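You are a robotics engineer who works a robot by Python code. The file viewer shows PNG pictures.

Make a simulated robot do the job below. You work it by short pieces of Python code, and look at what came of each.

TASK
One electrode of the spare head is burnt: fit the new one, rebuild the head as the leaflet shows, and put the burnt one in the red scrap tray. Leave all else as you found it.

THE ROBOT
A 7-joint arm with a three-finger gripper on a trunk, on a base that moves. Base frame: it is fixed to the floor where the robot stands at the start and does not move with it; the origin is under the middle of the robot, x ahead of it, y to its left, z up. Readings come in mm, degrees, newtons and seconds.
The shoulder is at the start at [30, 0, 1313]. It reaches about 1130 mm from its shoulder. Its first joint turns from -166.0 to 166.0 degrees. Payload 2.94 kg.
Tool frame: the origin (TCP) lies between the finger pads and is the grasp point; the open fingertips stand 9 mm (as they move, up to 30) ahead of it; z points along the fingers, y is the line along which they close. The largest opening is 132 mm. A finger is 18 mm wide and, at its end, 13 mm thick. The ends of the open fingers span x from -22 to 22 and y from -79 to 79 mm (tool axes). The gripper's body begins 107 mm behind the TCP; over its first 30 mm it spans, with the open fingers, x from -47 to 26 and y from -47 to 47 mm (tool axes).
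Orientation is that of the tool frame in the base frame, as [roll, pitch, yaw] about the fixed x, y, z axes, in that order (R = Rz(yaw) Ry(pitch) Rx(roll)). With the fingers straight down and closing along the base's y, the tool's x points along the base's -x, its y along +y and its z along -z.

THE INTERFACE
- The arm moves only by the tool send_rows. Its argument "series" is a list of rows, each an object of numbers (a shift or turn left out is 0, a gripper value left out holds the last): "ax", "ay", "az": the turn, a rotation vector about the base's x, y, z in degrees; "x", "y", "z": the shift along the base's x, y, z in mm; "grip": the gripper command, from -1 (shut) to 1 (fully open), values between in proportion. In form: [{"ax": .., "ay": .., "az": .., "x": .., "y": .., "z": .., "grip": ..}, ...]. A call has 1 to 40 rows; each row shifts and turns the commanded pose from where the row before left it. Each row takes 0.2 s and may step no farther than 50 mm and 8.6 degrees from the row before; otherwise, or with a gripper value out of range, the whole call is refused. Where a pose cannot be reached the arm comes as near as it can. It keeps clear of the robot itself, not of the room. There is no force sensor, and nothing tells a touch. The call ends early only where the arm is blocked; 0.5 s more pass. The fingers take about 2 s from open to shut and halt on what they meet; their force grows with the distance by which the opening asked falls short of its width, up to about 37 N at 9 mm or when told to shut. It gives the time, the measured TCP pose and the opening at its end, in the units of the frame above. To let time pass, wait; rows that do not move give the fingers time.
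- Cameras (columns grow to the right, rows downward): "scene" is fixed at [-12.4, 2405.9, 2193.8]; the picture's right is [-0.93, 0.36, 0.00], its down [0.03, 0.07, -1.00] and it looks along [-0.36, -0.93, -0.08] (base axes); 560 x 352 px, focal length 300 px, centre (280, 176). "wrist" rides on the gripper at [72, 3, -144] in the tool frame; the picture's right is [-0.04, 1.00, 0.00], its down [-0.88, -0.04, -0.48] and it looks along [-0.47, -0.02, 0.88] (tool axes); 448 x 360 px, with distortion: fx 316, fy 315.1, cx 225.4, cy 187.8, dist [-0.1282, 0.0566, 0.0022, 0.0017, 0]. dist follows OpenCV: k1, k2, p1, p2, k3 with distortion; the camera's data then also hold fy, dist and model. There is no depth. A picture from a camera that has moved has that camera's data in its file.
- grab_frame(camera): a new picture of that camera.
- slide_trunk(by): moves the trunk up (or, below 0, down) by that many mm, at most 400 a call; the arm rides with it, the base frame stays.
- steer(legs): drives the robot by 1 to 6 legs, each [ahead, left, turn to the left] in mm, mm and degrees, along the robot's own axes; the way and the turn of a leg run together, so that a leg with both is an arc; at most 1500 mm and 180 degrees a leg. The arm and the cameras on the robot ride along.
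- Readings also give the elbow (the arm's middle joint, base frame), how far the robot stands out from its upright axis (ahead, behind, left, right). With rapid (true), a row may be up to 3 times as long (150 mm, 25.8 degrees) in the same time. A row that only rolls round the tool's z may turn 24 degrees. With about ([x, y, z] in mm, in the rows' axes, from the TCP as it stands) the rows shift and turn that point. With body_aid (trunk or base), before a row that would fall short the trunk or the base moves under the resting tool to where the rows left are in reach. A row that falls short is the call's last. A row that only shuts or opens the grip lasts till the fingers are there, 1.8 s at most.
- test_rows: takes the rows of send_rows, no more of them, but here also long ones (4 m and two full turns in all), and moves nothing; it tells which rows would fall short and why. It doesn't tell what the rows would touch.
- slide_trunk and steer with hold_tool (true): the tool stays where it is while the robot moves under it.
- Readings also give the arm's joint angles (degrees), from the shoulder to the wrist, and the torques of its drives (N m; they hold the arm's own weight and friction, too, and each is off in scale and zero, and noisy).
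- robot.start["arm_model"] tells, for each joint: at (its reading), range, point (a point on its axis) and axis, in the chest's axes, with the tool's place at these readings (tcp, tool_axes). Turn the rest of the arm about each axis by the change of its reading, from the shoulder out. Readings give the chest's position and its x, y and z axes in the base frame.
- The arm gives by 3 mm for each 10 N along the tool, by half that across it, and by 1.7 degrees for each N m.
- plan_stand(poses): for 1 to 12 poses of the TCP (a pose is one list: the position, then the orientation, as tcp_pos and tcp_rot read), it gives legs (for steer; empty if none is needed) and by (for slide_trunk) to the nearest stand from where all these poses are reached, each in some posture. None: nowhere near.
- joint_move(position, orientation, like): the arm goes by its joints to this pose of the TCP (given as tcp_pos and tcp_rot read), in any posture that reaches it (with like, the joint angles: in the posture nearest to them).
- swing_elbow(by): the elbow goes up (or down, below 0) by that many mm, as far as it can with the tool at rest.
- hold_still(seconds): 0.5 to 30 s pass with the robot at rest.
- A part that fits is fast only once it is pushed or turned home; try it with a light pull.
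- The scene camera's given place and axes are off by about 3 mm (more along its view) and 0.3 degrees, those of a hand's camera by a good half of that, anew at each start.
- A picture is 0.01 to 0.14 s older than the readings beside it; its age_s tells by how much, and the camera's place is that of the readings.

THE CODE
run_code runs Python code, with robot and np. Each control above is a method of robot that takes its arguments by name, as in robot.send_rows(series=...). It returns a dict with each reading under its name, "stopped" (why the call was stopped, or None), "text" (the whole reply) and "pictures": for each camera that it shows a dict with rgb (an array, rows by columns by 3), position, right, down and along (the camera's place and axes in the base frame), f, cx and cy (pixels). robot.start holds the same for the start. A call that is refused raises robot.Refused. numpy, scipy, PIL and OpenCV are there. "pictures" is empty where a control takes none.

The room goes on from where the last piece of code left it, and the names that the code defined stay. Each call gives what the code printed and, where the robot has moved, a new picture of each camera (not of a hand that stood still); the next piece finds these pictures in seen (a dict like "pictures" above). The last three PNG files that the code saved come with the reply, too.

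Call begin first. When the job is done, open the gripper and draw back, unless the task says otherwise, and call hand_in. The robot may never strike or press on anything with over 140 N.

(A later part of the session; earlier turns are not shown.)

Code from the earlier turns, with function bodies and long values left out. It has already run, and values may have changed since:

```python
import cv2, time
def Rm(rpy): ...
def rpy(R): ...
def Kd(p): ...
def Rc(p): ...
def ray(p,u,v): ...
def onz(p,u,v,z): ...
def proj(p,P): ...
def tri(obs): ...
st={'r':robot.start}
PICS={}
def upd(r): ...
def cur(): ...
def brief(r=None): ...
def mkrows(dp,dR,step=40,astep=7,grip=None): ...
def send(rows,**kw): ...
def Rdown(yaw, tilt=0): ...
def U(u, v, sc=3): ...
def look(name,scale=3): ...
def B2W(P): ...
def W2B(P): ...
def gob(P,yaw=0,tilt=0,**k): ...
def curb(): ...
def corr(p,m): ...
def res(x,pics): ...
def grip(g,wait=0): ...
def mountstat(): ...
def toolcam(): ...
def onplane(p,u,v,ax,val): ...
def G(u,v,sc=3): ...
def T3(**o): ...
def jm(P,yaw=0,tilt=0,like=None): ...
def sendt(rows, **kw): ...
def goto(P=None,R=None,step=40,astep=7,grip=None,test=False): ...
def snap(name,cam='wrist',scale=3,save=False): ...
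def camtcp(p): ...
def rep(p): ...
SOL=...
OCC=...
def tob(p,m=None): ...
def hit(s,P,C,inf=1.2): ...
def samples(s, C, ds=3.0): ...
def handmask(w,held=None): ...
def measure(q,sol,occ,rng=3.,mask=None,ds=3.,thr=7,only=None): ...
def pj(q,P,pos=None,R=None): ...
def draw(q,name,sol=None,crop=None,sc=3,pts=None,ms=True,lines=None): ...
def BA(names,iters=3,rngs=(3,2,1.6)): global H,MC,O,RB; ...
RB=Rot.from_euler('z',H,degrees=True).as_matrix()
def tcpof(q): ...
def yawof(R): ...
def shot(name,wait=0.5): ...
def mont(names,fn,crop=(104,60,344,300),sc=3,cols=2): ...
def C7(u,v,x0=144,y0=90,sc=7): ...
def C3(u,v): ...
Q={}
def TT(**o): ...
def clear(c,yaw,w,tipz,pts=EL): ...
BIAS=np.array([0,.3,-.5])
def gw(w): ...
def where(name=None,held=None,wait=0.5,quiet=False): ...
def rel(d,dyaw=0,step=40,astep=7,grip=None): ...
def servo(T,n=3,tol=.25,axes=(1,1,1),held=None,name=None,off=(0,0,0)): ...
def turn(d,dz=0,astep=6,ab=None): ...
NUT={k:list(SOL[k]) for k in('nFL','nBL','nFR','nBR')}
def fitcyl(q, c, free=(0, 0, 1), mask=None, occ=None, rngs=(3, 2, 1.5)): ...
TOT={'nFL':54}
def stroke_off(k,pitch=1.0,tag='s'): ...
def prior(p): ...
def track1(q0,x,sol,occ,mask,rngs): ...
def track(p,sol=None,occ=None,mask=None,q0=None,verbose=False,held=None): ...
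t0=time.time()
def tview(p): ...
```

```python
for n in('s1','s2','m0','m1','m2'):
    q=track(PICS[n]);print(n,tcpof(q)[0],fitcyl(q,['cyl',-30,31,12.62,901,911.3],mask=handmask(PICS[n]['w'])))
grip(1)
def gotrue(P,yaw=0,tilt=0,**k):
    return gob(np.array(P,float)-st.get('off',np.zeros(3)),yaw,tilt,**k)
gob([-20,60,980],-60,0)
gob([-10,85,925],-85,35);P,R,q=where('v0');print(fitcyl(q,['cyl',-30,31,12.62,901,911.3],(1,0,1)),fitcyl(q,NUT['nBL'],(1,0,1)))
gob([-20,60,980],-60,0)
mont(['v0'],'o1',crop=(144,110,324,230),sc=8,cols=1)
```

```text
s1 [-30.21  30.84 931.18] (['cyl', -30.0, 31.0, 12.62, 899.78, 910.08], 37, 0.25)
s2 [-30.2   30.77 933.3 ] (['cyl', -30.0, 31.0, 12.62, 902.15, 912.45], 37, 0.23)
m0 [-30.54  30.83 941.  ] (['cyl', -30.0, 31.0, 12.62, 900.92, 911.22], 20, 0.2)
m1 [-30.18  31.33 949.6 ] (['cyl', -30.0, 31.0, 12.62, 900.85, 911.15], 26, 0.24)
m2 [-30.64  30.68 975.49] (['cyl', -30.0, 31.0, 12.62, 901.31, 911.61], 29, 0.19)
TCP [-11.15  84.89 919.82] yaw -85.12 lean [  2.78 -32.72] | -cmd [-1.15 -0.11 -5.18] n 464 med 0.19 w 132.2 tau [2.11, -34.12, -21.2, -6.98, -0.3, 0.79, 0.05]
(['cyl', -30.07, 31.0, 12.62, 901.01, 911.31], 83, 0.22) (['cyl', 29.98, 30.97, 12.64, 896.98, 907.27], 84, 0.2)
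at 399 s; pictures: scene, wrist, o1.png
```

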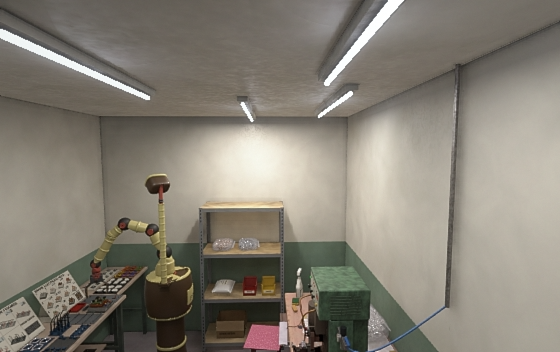

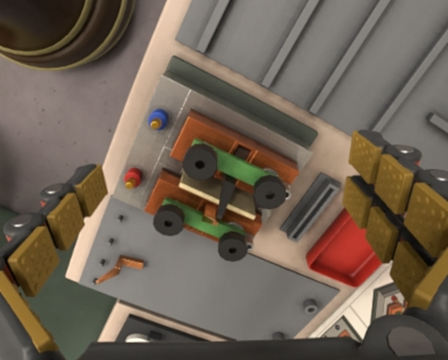

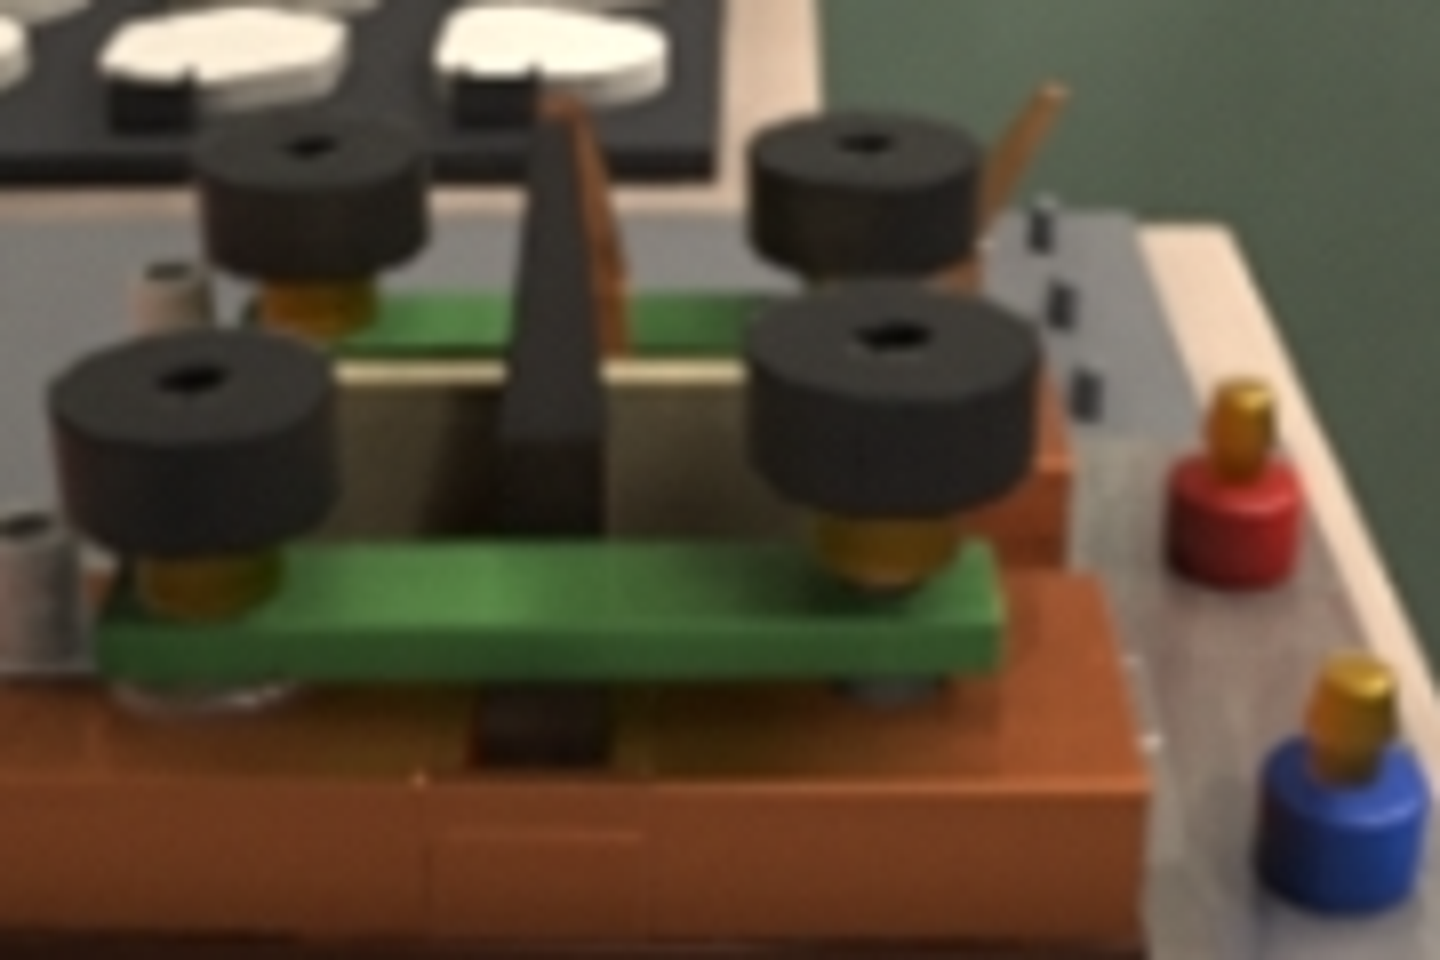

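```python
def rebase(P,R=None):
    st['P']=B2W(P)
    if R is not None: st['R']=RB@R
gob([-30,31,975],-25,0);grip(gw(31));P,R,q=where();rebase(P,R)
gob([-30,31,948],-25,0);P,R,q=servo([-30,31,948],off=[0,.4,0],tol=.4,n=2);rebase(P)
rel([0,0,-23],step=8);P,R,q=servo([-30,31,925],off=[0,.4,0],tol=.35,n=3)
grip(gw(14));P,R,q=where('k0')
ab=R.T@(np.array([-30,31,P[2]])-P);print(ab)
turn(15,0.3,astep=5,ab=ab);P,R,q=where('k1')
for i in range(3):
    turn(5,1.5,astep=2.5,ab=ab);P,R,q=where('k%d'%(i+2));print(fitcyl(tview(PICS['k%d'%(i+2)]),['cyl',ab[0],-ab[1],12.62,-24,-13.7],(0,0,1)))
mont(['k0','k2','k3','k4'],'o1',crop=(164,130,284,290),sc=4,cols=4)
```

```text
TCP [-31.98  29.9  970.62] yaw -25.04 lean [-0.17 -0.36] | -cmd [-1.98 -1.1  -4.38] n 489 med 0.12 w 31.3 tau [2.03, -30.51, -20.83, -7.09, 0.37, -0.22, -0.01]
TCP [-29.26  31.41 947.74] yaw -25.05 lean [-0.28  0.09] | -cmd [ 0.74  0.41 -0.26] n 445 med 0.12 w 31.3 tau [2.02, -31.95, -20.4, -6.33, 0.34, -0.32, 0.05]
TCP [-30.41  31.44 948.14] yaw -25.03 lean [-0.2   0.07] | -cmd [ 0.51  1.22 -0.12] n 444 med 0.12 w 31.3 tau [2.04, -31.7, -20.57, -6.47, 0.37, -0.28, 0.02]
TCP [-30.35  30.26 947.72] yaw -25.03 lean [-0.21  0.06] | -cmd [ 0.33  0.84 -0.4 ] n 436 med 0.13 w 31.3 tau [2.3, -31.37, -20.74, -6.68, 0.35, -0.22, -0.01]
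TCP [-30.51  29.83 925.31] yaw -25.00 lean [-0.21  0.16] | -cmd [-0.17 -0.43  0.59] n 397 med 0.13 w 31.3 tau [1.85, -31.64, -20.35, -6.35, 0.33, -0.23, 0.01]
TCP [-30.44  30.92 924.65] yaw -25.02 lean [-0.18  0.07] | -cmd [-0.44 -0.15  0.24] n 388 med 0.12 w 31.3 tau [2.09, -32.01, -20.46, -6.24, 0.38, -0.23, 0.01]
TCP [-30.42  29.83 924.91] yaw -25.01 lean [-0.21  0.13] | -cmd [-0.7  -0.96  0.15] n 394 med 0.14 w 31.3 tau [2.0, -31.65, -20.34, -6.24, 0.33, -0.25, -0.01]
TCP [-30.33  30.72 925.33] yaw -25.00 lean [-0.21  0.13] | -cmd [-0.86 -0.88  0.49] n 390 med 0.15 w 31.3 tau [1.9, -31.87, -20.29, -6.24, 0.39, -0.24, 0.02]
TCP [-30.35  30.84 925.54] yaw -25.00 lean [0.21 0.06] | -cmd [-0.88 -0.76  0.69] n 398 med 0.12 w 24.3 tau [2.04, -31.85, -20.37, -6.35, 0.23, -0.27, 0.0]
[-0.25  0.3   0.  ]
TCP [-29.65  30.37 925.49] yaw -9.96 lean [0.17 0.1 ] | -cmd [-0.24 -1.14  0.35] n 395 med 0.15 w 24.3 tau [1.92, -31.46, -19.89, -5.54, 0.23, 0.27, 0.02]
TCP [-29.99  30.86 927.93] yaw -5.13 lean [-0.07  0.02] | -cmd [-0.6  -0.62  1.28] n 423 med 0.16 w 23.8 tau [1.15, -31.87, -21.31, -7.58, 0.6, -0.77, 0.0]
(['cyl', -0.25, -0.3, 12.62, -24.48, -14.18], 78, 0.34)
TCP [-30.11  30.94 928.03] yaw -0.18 lean [-0.29  0.04] | -cmd [-0.75 -0.52 -0.11] n 448 med 0.16 w 23.8 tau [0.3, -32.61, -21.25, -7.02, 0.69, -0.47, 0.01]
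(['cyl', -0.25, -0.3, 12.62, -24.55, -14.25], 83, 0.36)
TCP [-29.94  30.78 929.72] yaw 4.99 lean [-0.13  0.18] | -cmd [-0.6  -0.66  0.07] n 461 med 0.15 w 23.8 tau [0.15, -32.87, -22.08, -7.82, 0.76, -0.74, 0.02]
(['cyl', -0.25, -0.3, 12.62, -24.81, -14.51], 80, 0.34)
at 418 s; pictures: scene, wrist, o1.png
```

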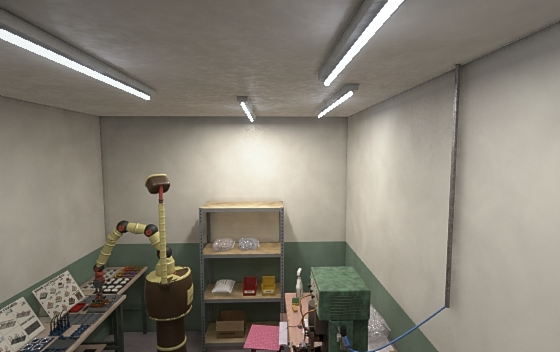

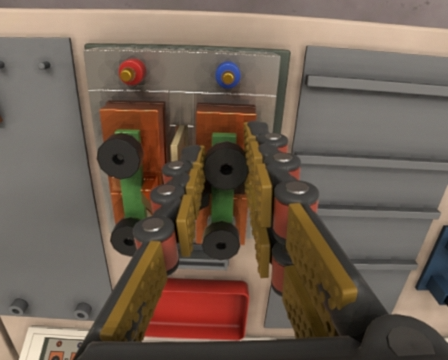

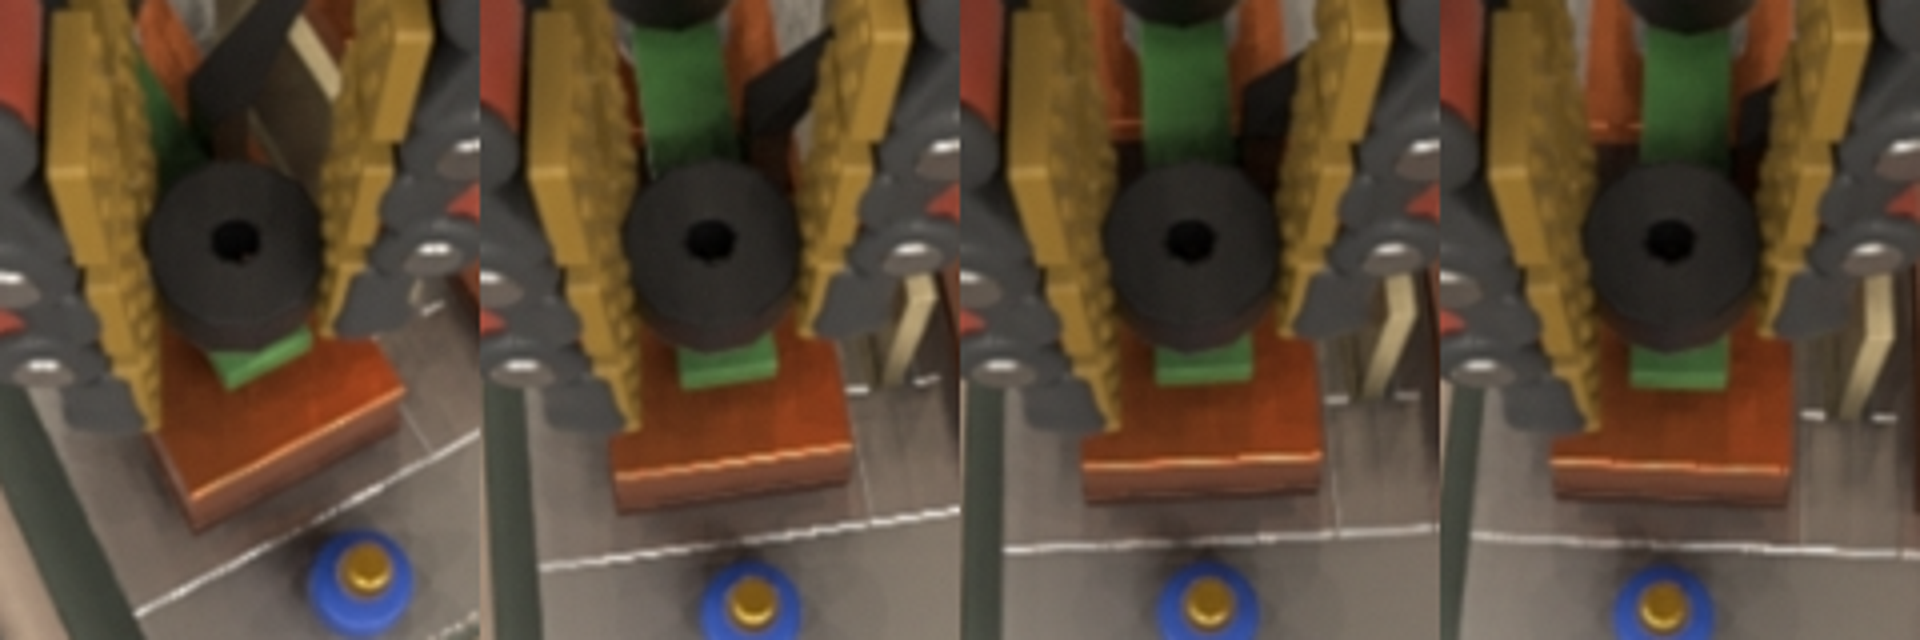

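```python
def nut_in_hand(n,c0=None,free=(0,0,1)):
    return fitcyl(tview(PICS[n]),c0 or ['cyl',ab[0],-ab[1],12.62,-24.5,-14.2],free)
for i in range(6):
    e=np.array([-30,31,0])-(P+R@ab);e[2]=0
    rel(np.clip(e*.5,-.5,.5)+[0,0,2],step=1);P,R,q=where('k%d'%(i+5));c=nut_in_hand('k%d'%(i+5));print(c)
    if q['w']<23 or c[0][5]<-16.5 or P[2]-W2B(st['P'])[2]<-1.8:print('stop');break
mont(['k4','k%d'%(i+3),'k%d'%(i+4),'k%d'%(i+5)],'o1',crop=(164,130,284,290),sc=4,cols=4)
```

```text
TCP [-30.04  30.66 932.29] yaw 4.95 lean [0.04 0.25] | -cmd [-0.56 -0.73  0.64] n 471 med 0.16 w 23.8 tau [1.52, -31.96, -20.97, -6.81, 0.52, -0.48, 0.02]
(['cyl', -0.25, -0.3, 12.62, -24.47, -14.17], 84, 0.39)
TCP [-29.88  30.51 933.71] yaw 4.93 lean [-0.02  0.32] | -cmd [-0.3  -0.89  0.07] n 472 med 0.15 w 23.8 tau [1.87, -31.71, -20.61, -6.69, 0.39, -0.41, 0.0]
(['cyl', -0.25, -0.3, 12.62, -24.29, -13.99], 83, 0.38)
TCP [-29.69  30.28 936.28] yaw 4.93 lean [-0.    0.35] | -cmd [ 0.05 -1.2   0.64] n 464 med 0.14 w 23.8 tau [2.0, -31.85, -20.39, -6.46, 0.36, -0.24, 0.01]
(['cyl', -0.25, -0.3, 12.62, -24.35, -14.05], 81, 0.37)
TCP [-29.81  31.28 938.49] yaw 4.93 lean [0.07 0.32] | -cmd [ 0.2  -0.41  0.85] n 489 med 0.15 w 23.8 tau [1.96, -31.65, -20.49, -6.46, 0.29, -0.21, 0.05]
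(['cyl', -0.25, -0.3, 12.62, -24.06, -13.76], 78, 0.46)
TCP [-30.51  30.27 940.07] yaw 4.95 lean [-0.01  0.34] | -cmd [-0.3  -1.12  0.42] n 479 med 0.16 w 23.8 tau [2.01, -31.59, -20.55, -6.4, 0.4, -0.26, 0.0]
(['cyl', -0.25, -0.3, 12.62, -24.07, -13.77], 78, 0.5)
TCP [-30.51  30.16 942.36] yaw 4.93 lean [0.05 0.33] | -cmd [-0.43 -1.43  0.72] n 491 med 0.15 w 23.8 tau [1.98, -31.48, -20.65, -6.67, 0.36, -0.23, -0.02]
(['cyl', -0.25, -0.3, 12.62, -24.01, -13.71], 77, 0.44)
at 426 s; pictures: scene, wrist, o1.png
```

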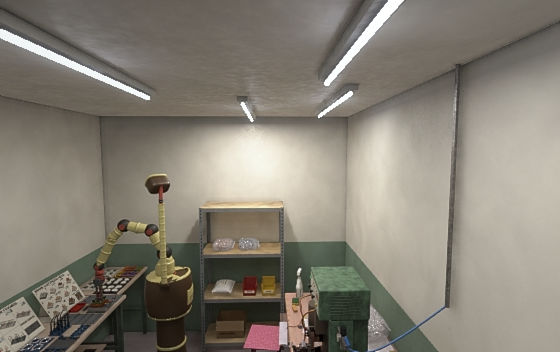

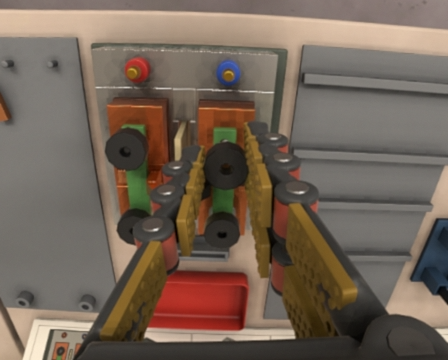

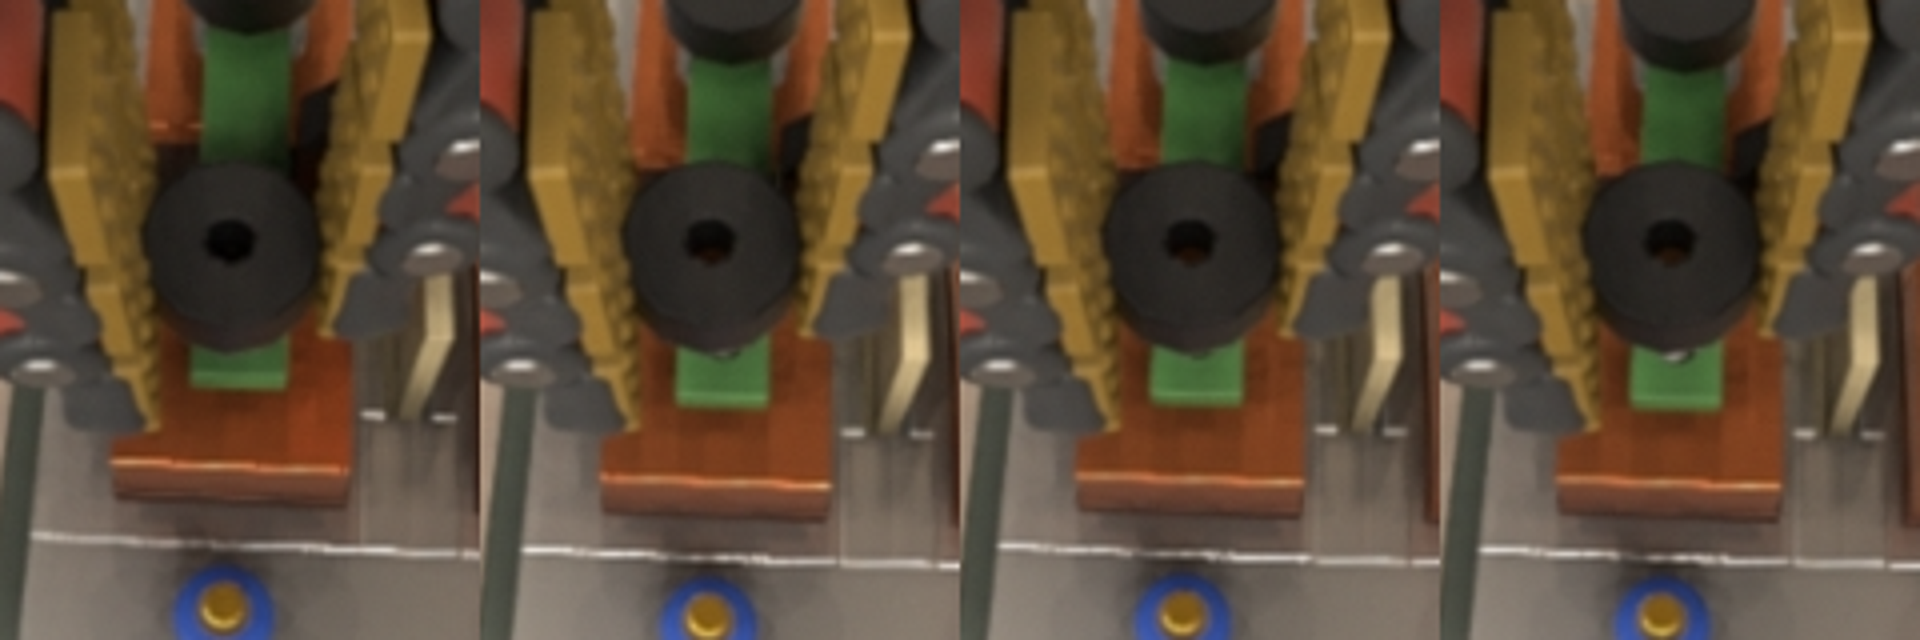

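```python
HELDN=[(-14,14,-14,14,12,35)]
rel([0,0,35],step=12)
gob([-72,-224.6,978],0,0,step=25)
gob([-72,-224.6,900],0,0,step=25)
P,R,q=where('p0',held=HELDN)
for n in ['e0','e1','e2','e3','e4']:Q[n]=track(PICS[n])
for k,o in dict(
pin1=dict(e0=C3(104,547),e1=C3(803,492),e2=C3(137,1012),e3=C7(309,281)),
pin2=dict(e0=C3(270,541),e1=C7(286,932),e2=C3(205,1123),e3=C7(300,528),e4=C7(310,538)),
pin3=dict(e0=C3(434,533),e1=C7(659,913),e2=C3(283,1254),e3=C7(291,822),e4=C7(220,712)),
pin4=dict(e0=C3(597,522),e1=C7(1027,895),e2=C3(375,1403),e3=C7(280,1181),e4=C7(98,957)),
).items():print(k,*TT(**o))
def circ(a,b,z,r,n=25): return [[a+r*np.cos(t),b+r*np.sin(t),z] for t in np.linspace(0,2*np.pi,n)]
PINS=[(-72,-111),(-72,-148.8),(-72,-186.6),(-72,-224.4)]
draw(q,'o1',lines=[circ(a,b,z,2.5) for a,b in PINS for z in(820.2,829.5)],sc=4,crop=(60,100,448,360))
print(nut_in_hand('p0',free=(1,1,0)))
```

```text
TCP [ -72.   -224.15  899.04] yaw 0.36 lean [-0.27  0.54] | -cmd [ 0.    0.45 -0.96] n 82 med 0.20 w 23.8 tau [1.9, -33.17, -20.3, -5.67, 0.35, -0.23, -0.03]
pin1 [ -71.88 -110.91  828.64] [0.73 0.17 0.87 0.35]
pin2 [ -72.08 -148.94  829.46] [0.63 0.65 0.98 0.68 0.57]
pin3 [ -72.12 -186.56  829.23] [0.48 0.45 0.73 0.67 0.73]
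pin4 [ -72.08 -224.6   829.07] [0.66 0.75 1.38 0.25 0.61]
(['cyl', -0.36, -0.76, 12.62, -24.5, -14.2], 84, 0.21)
at 432 s; pictures: scene, wrist, o1.png
```

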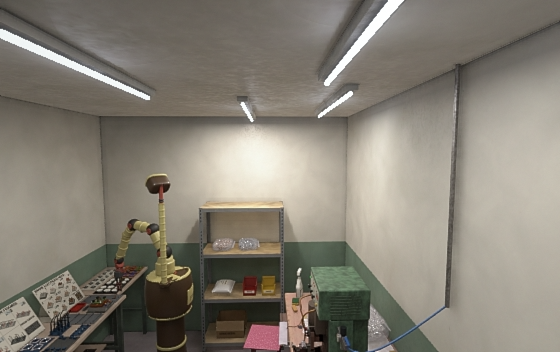

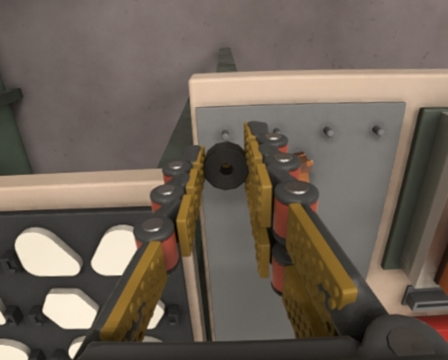

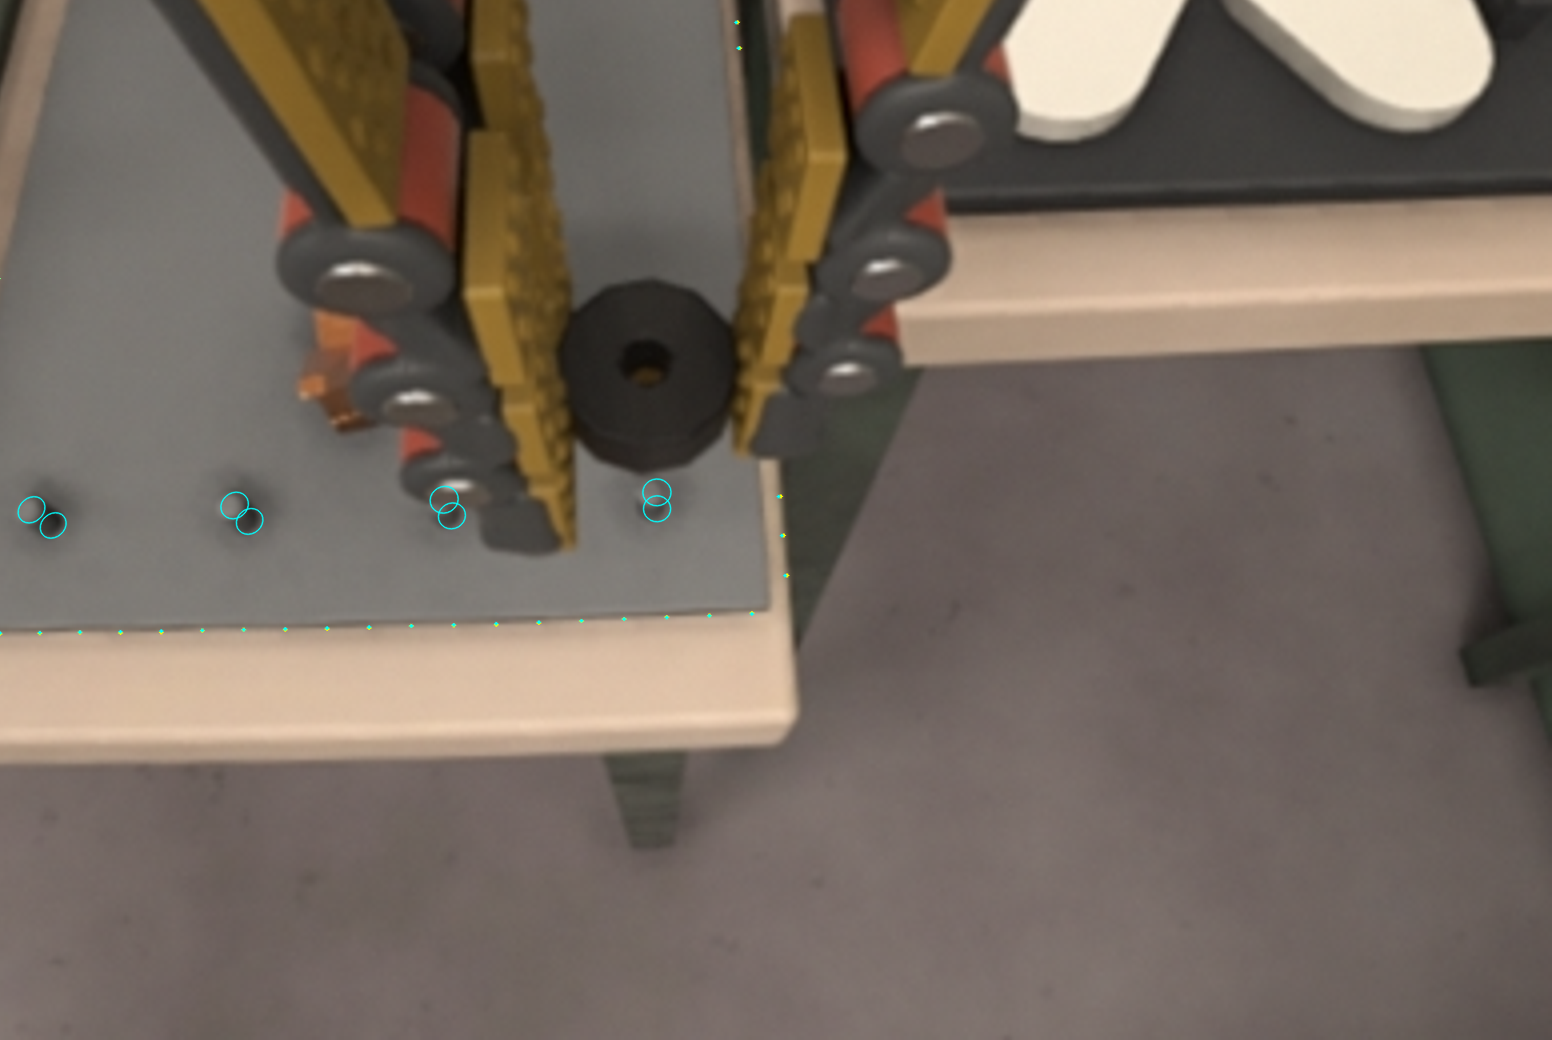

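```python
nh=np.array([-.36,.7,33.9]) # nut's bottom centre in the tool frame
def lower(T,off,zs,held=None,name='d',lag=1.5,tol=.5):
    # T: target a,b of the tool point off; zs: heights of that point
    for i,z in enumerate(zs):
        P,R,q=st['last'];X=P+R@off
        e=np.r_[np.array(T)-X[:2],z-X[2]];e[:2]=np.clip(e[:2]*.7,-1,1)
        rel(e,step=2 if abs(e[2])<6 else 6)
        P,R,q=where(name+str(i),held,quiet=True);X=P+R@off
        print('want z',z,'at',X,'w',q['w'],'tau',q['tau'][:4],'n',q['n'])
        if X[2]-z>lag:print('LAG');return False
    return True
_where=where
def where(*a,**k):
    st['last']=_where(*a,**k);return st['last']
where(held=HELDN)
lower((-72.05,-224.55),nh,[840,833,832],HELDN)
draw(st['q'],'o1',lines=[circ(a,b,z,2.5) for a,b in PINS for z in(820.2,829.5)],sc=4,crop=(20,100,380,300))
```

```text
TCP [ -72.17 -224.12  899.27] yaw 0.36 lean [-0.25  0.53] | -cmd [-0.17  0.48 -0.73] n 83 med 0.19 w 23.8 tau [2.07, -32.01, -20.46, -6.33, 0.35, -0.11, 0.01]
want z 840 at [ -72.36 -225.44  842.27] w 23.8 tau [2.04, -32.52, -20.11, -5.83] n 76
LAG
at 434 s; pictures: scene, wrist, o1.png
```

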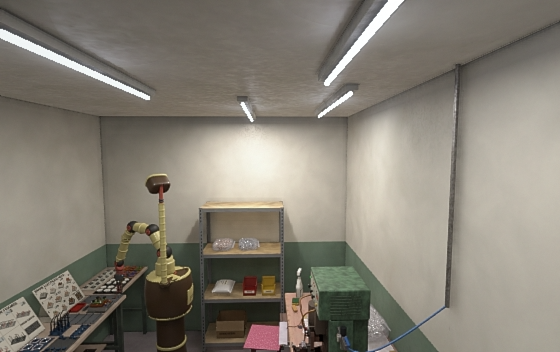

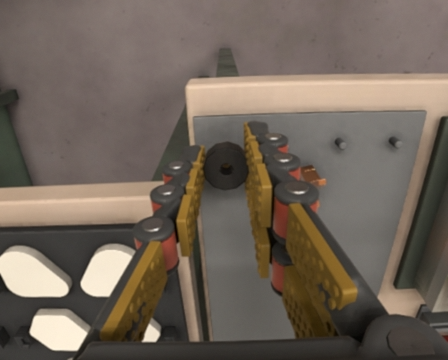

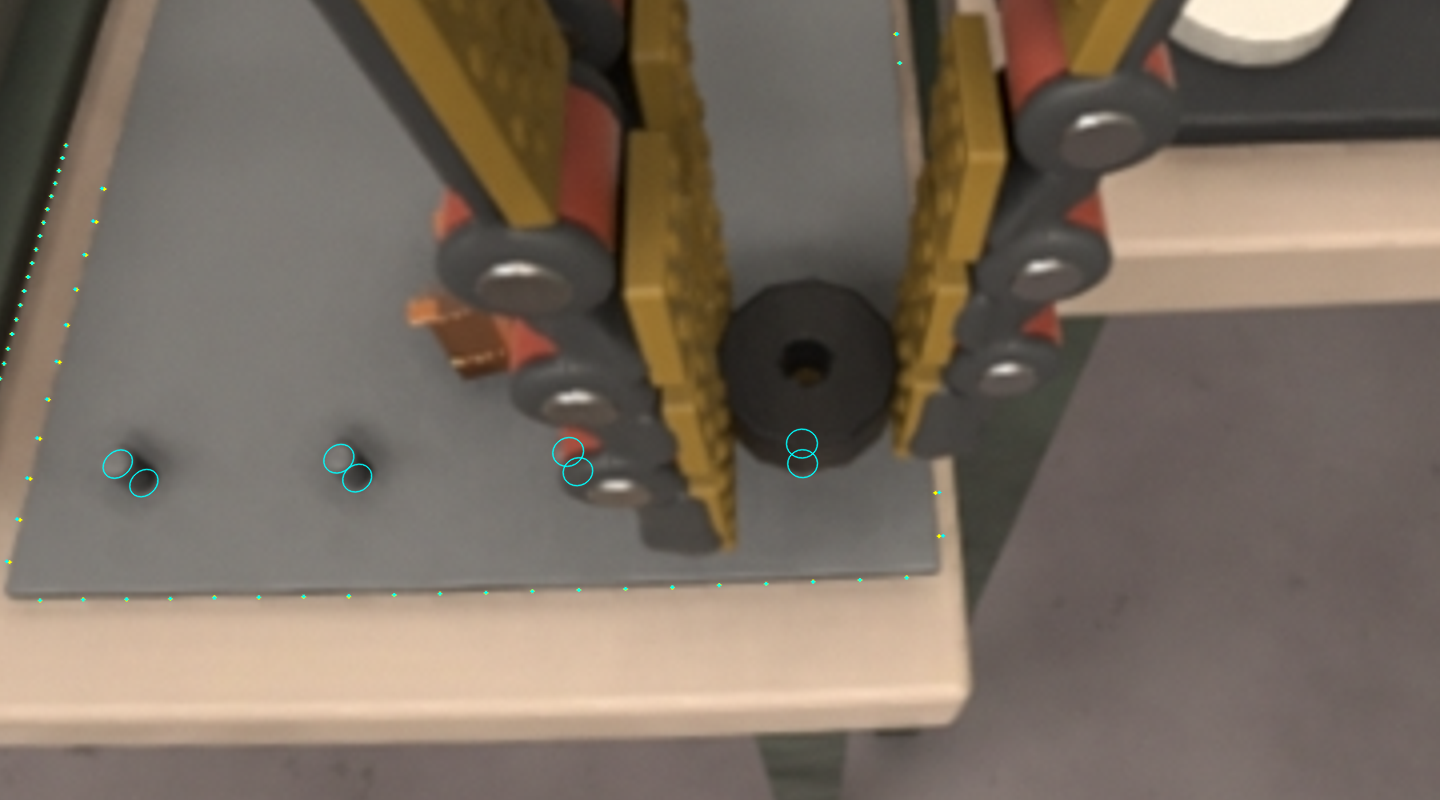

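```python
SOL['matR'][3]=-246.4
where(held=HELDN)
lower((-72.05,-224.55),nh,[834,832,829,826,823],HELDN,lag=2.2)
draw(st['q'],'o1',lines=[circ(a,b,z,2.5) for a,b in PINS for z in(820.2,829.5)],sc=4,crop=(20,100,380,300));print(nut_in_hand('d4',free=(1,1,0)))
```

```text
TCP [ -72.63 -226.29  875.98] yaw 0.25 lean [-0.11  0.44] | -cmd [-0.57 -0.69  1.36] n 74 med 0.11 w 23.8 tau [2.06, -33.15, -19.89, -5.58, 0.35, -0.2, -0.02]
want z 834 at [ -71.62 -225.02  833.11] w 23.8 tau [2.01, -33.15, -19.9, -5.6] n 62
want z 832 at [ -71.63 -224.75  832.2 ] w 23.8 tau [2.13, -33.24, -19.88, -5.63] n 64
want z 829 at [ -72.19 -224.8   829.32] w 23.8 tau [2.29, -33.4, -19.09, -4.64] n 57
want z 826 at [ -72.12 -225.03  826.57] w 23.8 tau [1.86, -33.08, -19.67, -5.32] n 56
want z 823 at [ -71.76 -224.08  821.35] w 23.8 tau [1.84, -33.02, -19.34, -5.1] n 48
(['cyl', -0.42, -0.55, 12.62, -24.5, -14.2], 79, 0.26)
at 441 s; pictures: scene, wrist, o1.png
```

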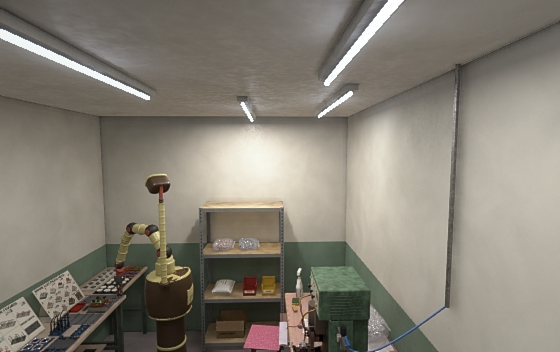

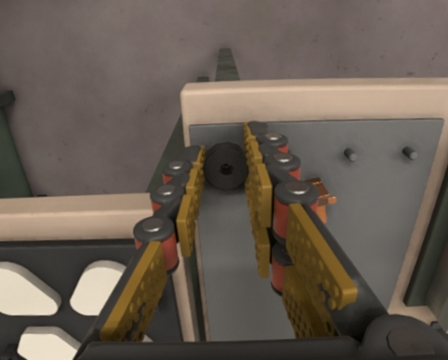

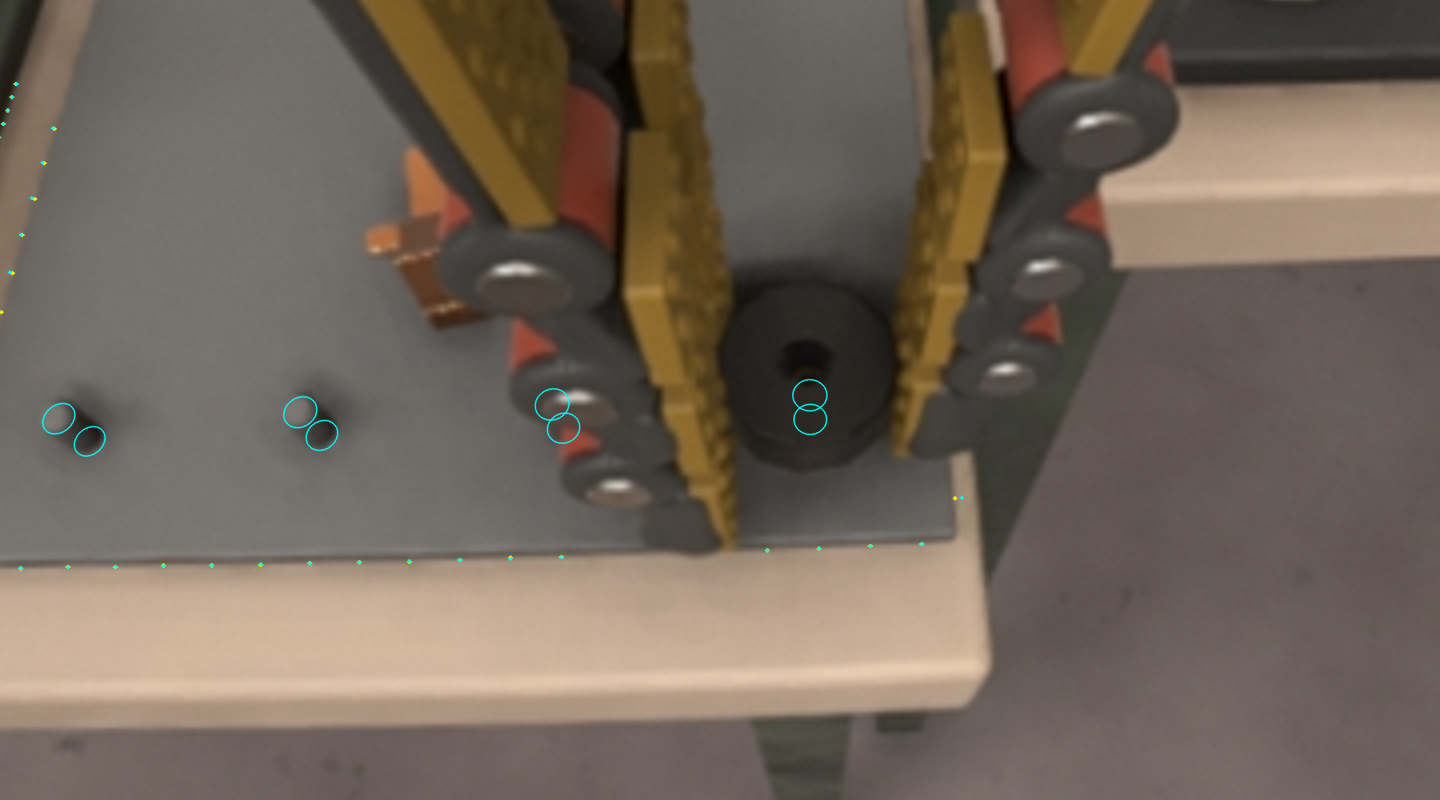

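```python
rel([0,0,-1.5],step=1);grip(gw(31));where('p1',HELDN)
rel([0,0,45],step=10);P,R,q=where('p2');print(fitcyl(q,['cyl',-72,-224.6,12.62,829.6,839.9],(1,1,0),mask=handmask(31)))
look('p2')
rel([0,0,80])
OCC['nFL']=['cyl',-30,31,3.5,887,905];OCC['nBL']=SOL.pop('nBL');OCC['nBL'][5]+=4
OCC['park4']=['cyl',-72,-224.6,13,820,840]
gob([30,31,978],-24,0);P,R,q=where();rebase(P,R);gob([30,31,950],-24,0);P,R,q=where('b0')
draw(q,'o1')
```

```text
TCP [ -72.53 -225.01  854.41] yaw -0.22 lean [-0.2   0.55] | -cmd [-0.22 -0.93  0.57] n 58 med 0.12 w 30.8 tau [1.97, -33.03, -19.72, -5.63, 0.38, -0.17, -0.02]
TCP [ -72.37 -224.69  899.66] yaw -0.23 lean [-0.11  0.59] | -cmd [-0.06 -0.61  0.83] n 89 med 0.11 w 30.8 tau [1.98, -32.21, -20.13, -6.22, 0.35, -0.17, 0.02]
(['cyl', -71.7, -224.63, 12.62, 829.6, 839.9], 84, 0.22)
TCP [ 29.45  31.2  980.08] yaw -24.08 lean [-0.12  0.38] | -cmd [-0.55  0.2   2.08] n 524 med 0.18 w 30.8 tau [2.17, -33.96, -22.01, -8.04, 0.37, -0.27, -0.01]
TCP [ 29.97  30.   950.18] yaw -24.06 lean [ 0.25 -0.18] | -cmd [-0.03 -1.    0.18] n 466 med 0.21 w 30.8 tau [2.12, -34.55, -21.74, -7.55, 0.36, -0.29, 0.01]
at 451 s; pictures: scene, wrist, p2.png, o1.png
```

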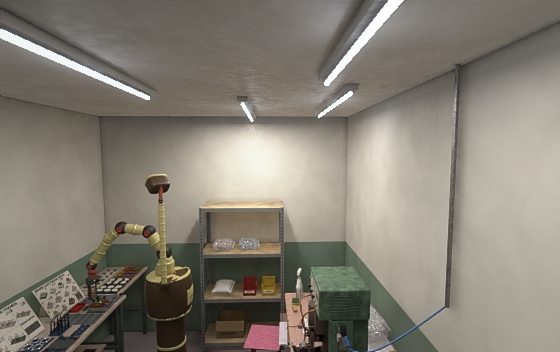

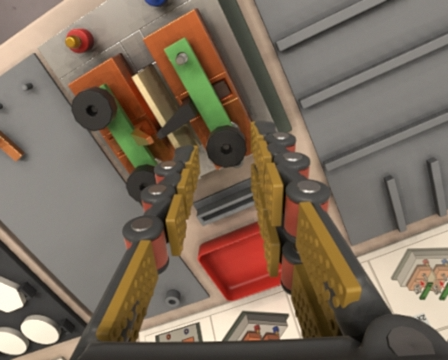

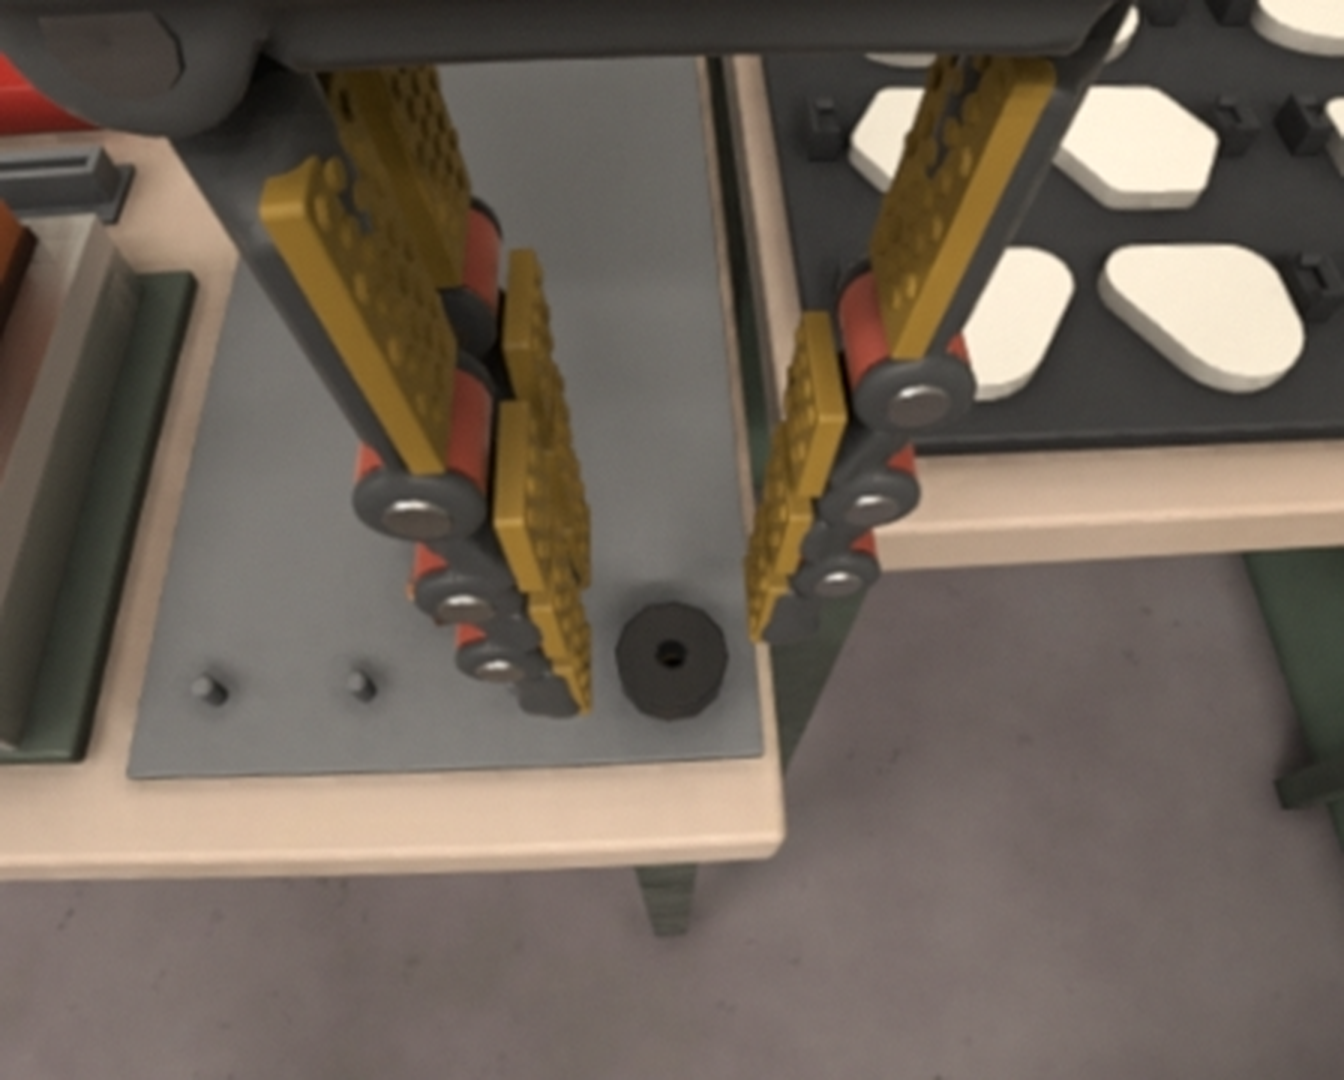

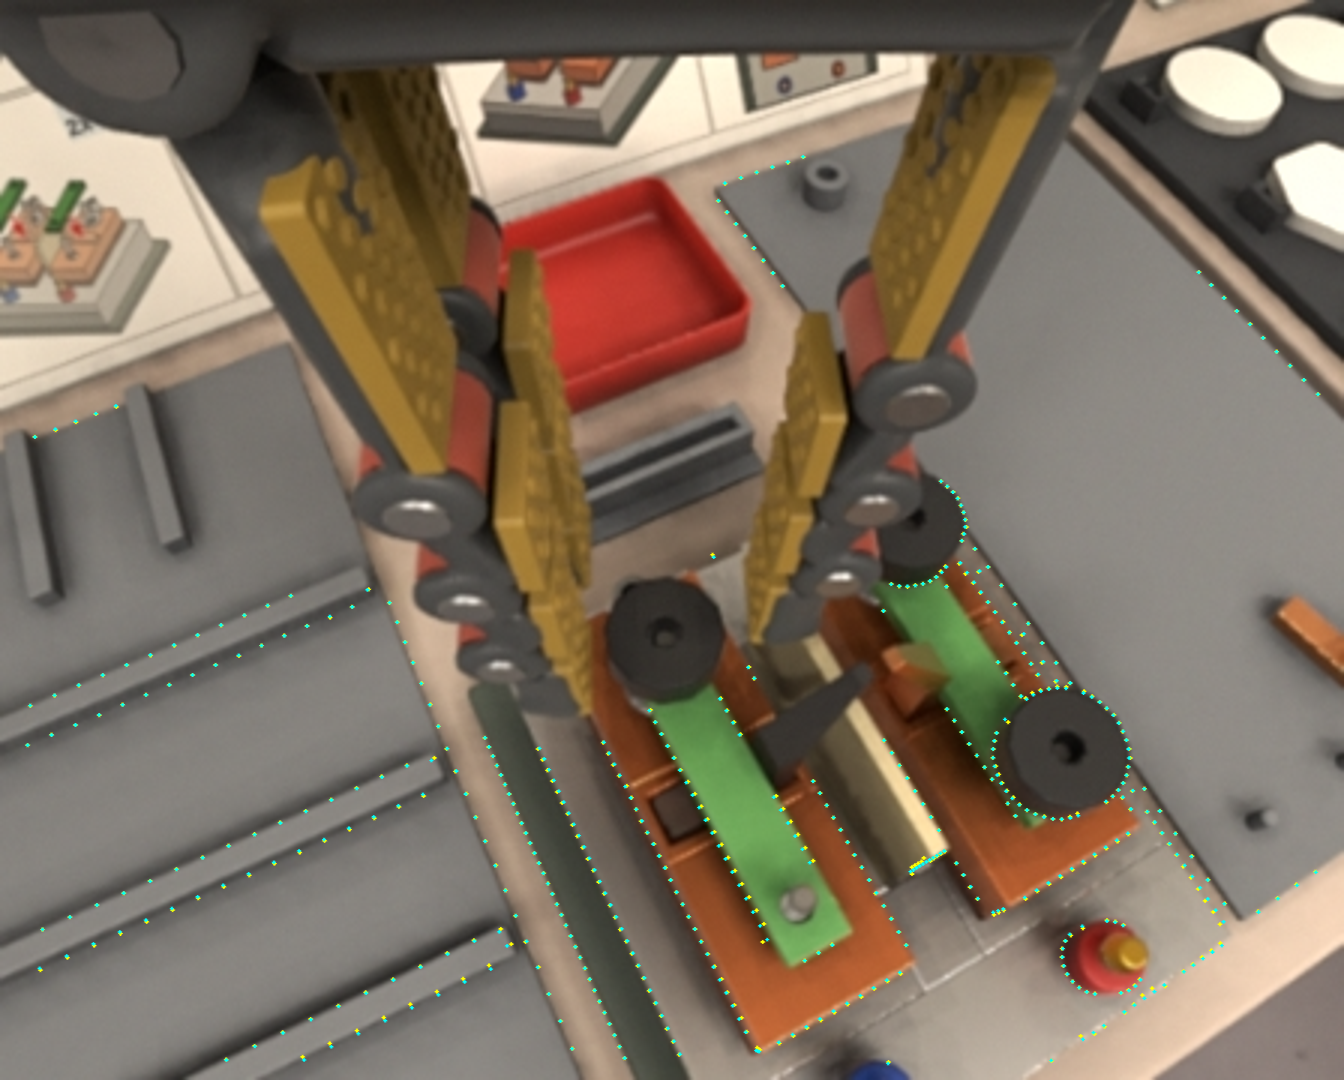

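```python
def center(T,off=(0,.45,0),tol=.55,n=3,held=None,quiet=True):
    for i in range(n+1):
        P,R,q=where(held=held,quiet=quiet);e=np.array(T)-(P+R@np.array(off,float))
        if np.abs(e).max()<tol or i==n:break
        rel(np.clip(e*.75,-2,2))
    return P,R,q
def stroke(k,d,z,back=True,tag='s',gripw=14,press=0.):
    c=NUT[k]
    if back: grip(gw(31.5));turn(-d,0,astep=12)
    center([c[1],c[2],z])
    grip(gw(gripw));P0,R,q=where(tag+'0',quiet=True)
    ab=R.T@(np.array([c[1],c[2],P0[2]])-P0);y0=yawof(R)[0]
    turn(d,0,astep=6,ab=ab);TOT[k]+=d
    P1,R,q=where(tag+'1',quiet=True)
    f=fitcyl(q,NUT[k]);NUT[k]=f[0]
    print(TOT[k],'yaw %.1f %.1f z %.2f %.2f'%(y0,yawof(R)[0],P0[2],P1[2]),P1[:2],'nut top',f[0][5],'w',q['w'],'tau',q['tau'])
TOT['nBL']=0
rel([0,0,-20],step=8);center([30,31,930],quiet=False,n=1);rel([0,0,-3])
t0=time.time()
stroke('nBL',60,926.8,back=False)
for i in range(5):stroke('nBL',60,926.8)
print(time.time()-t0)
mont(['s0','s1'],'o1',crop=(144,130,304,290),sc=4,cols=2)
```

```text
TCP [ 30.89  29.4  929.5 ] yaw -24.08 lean [ 0.23 -0.19] | -cmd [ 0.89 -1.6  -0.5 ] n 437 med 0.22 w 30.8 tau [2.13, -34.92, -21.56, -7.33, 0.39, -0.28, 0.0]
TCP [ 29.94  30.22 929.66] yaw -24.05 lean [ 0.3  -0.15] | -cmd [ 0.74 -1.68 -0.72] n 434 med 0.22 w 30.8 tau [2.1, -34.99, -21.66, -7.36, 0.35, -0.29, 0.02]
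60 yaw -24.1 36.2 z 927.67 927.98 [30.02 30.95] nut top 907.37 w 23.8 tau [0.07, -32.94, -20.72, -7.32, 0.9, -0.24, -0.06]
120 yaw -23.9 36.3 z 927.17 927.59 [30.26 30.3 ] nut top 907.62 w 23.8 tau [0.3, -32.97, -20.67, -7.05, 0.62, -0.17, -0.02]
180 yaw -23.9 36.2 z 926.32 926.72 [30.58 30.73] nut top 907.69 w 24.4 tau [-0.25, -35.69, -22.18, -7.9, 0.8, -0.44, 0.0]
240 yaw -23.8 36.0 z 926.25 926.69 [29.89 30.62] nut top 907.9 w 24.2 tau [1.45, -35.83, -21.96, -7.65, 0.3, -0.41, -0.02]
300 yaw -23.9 36.1 z 927.18 927.59 [30.66 30.42] nut top 908.13 w 24.3 tau [2.7, -33.17, -21.0, -7.27, 0.33, -0.25, 0.0]
360 yaw -23.9 36.0 z 926.65 927.05 [30.22 30.2 ] nut top 908.22 w 24.1 tau [2.2, -33.38, -20.91, -7.34, 0.31, -0.45, 0.08]
116.8381986618042
at 507 s; pictures: scene, wrist, o1.png
```

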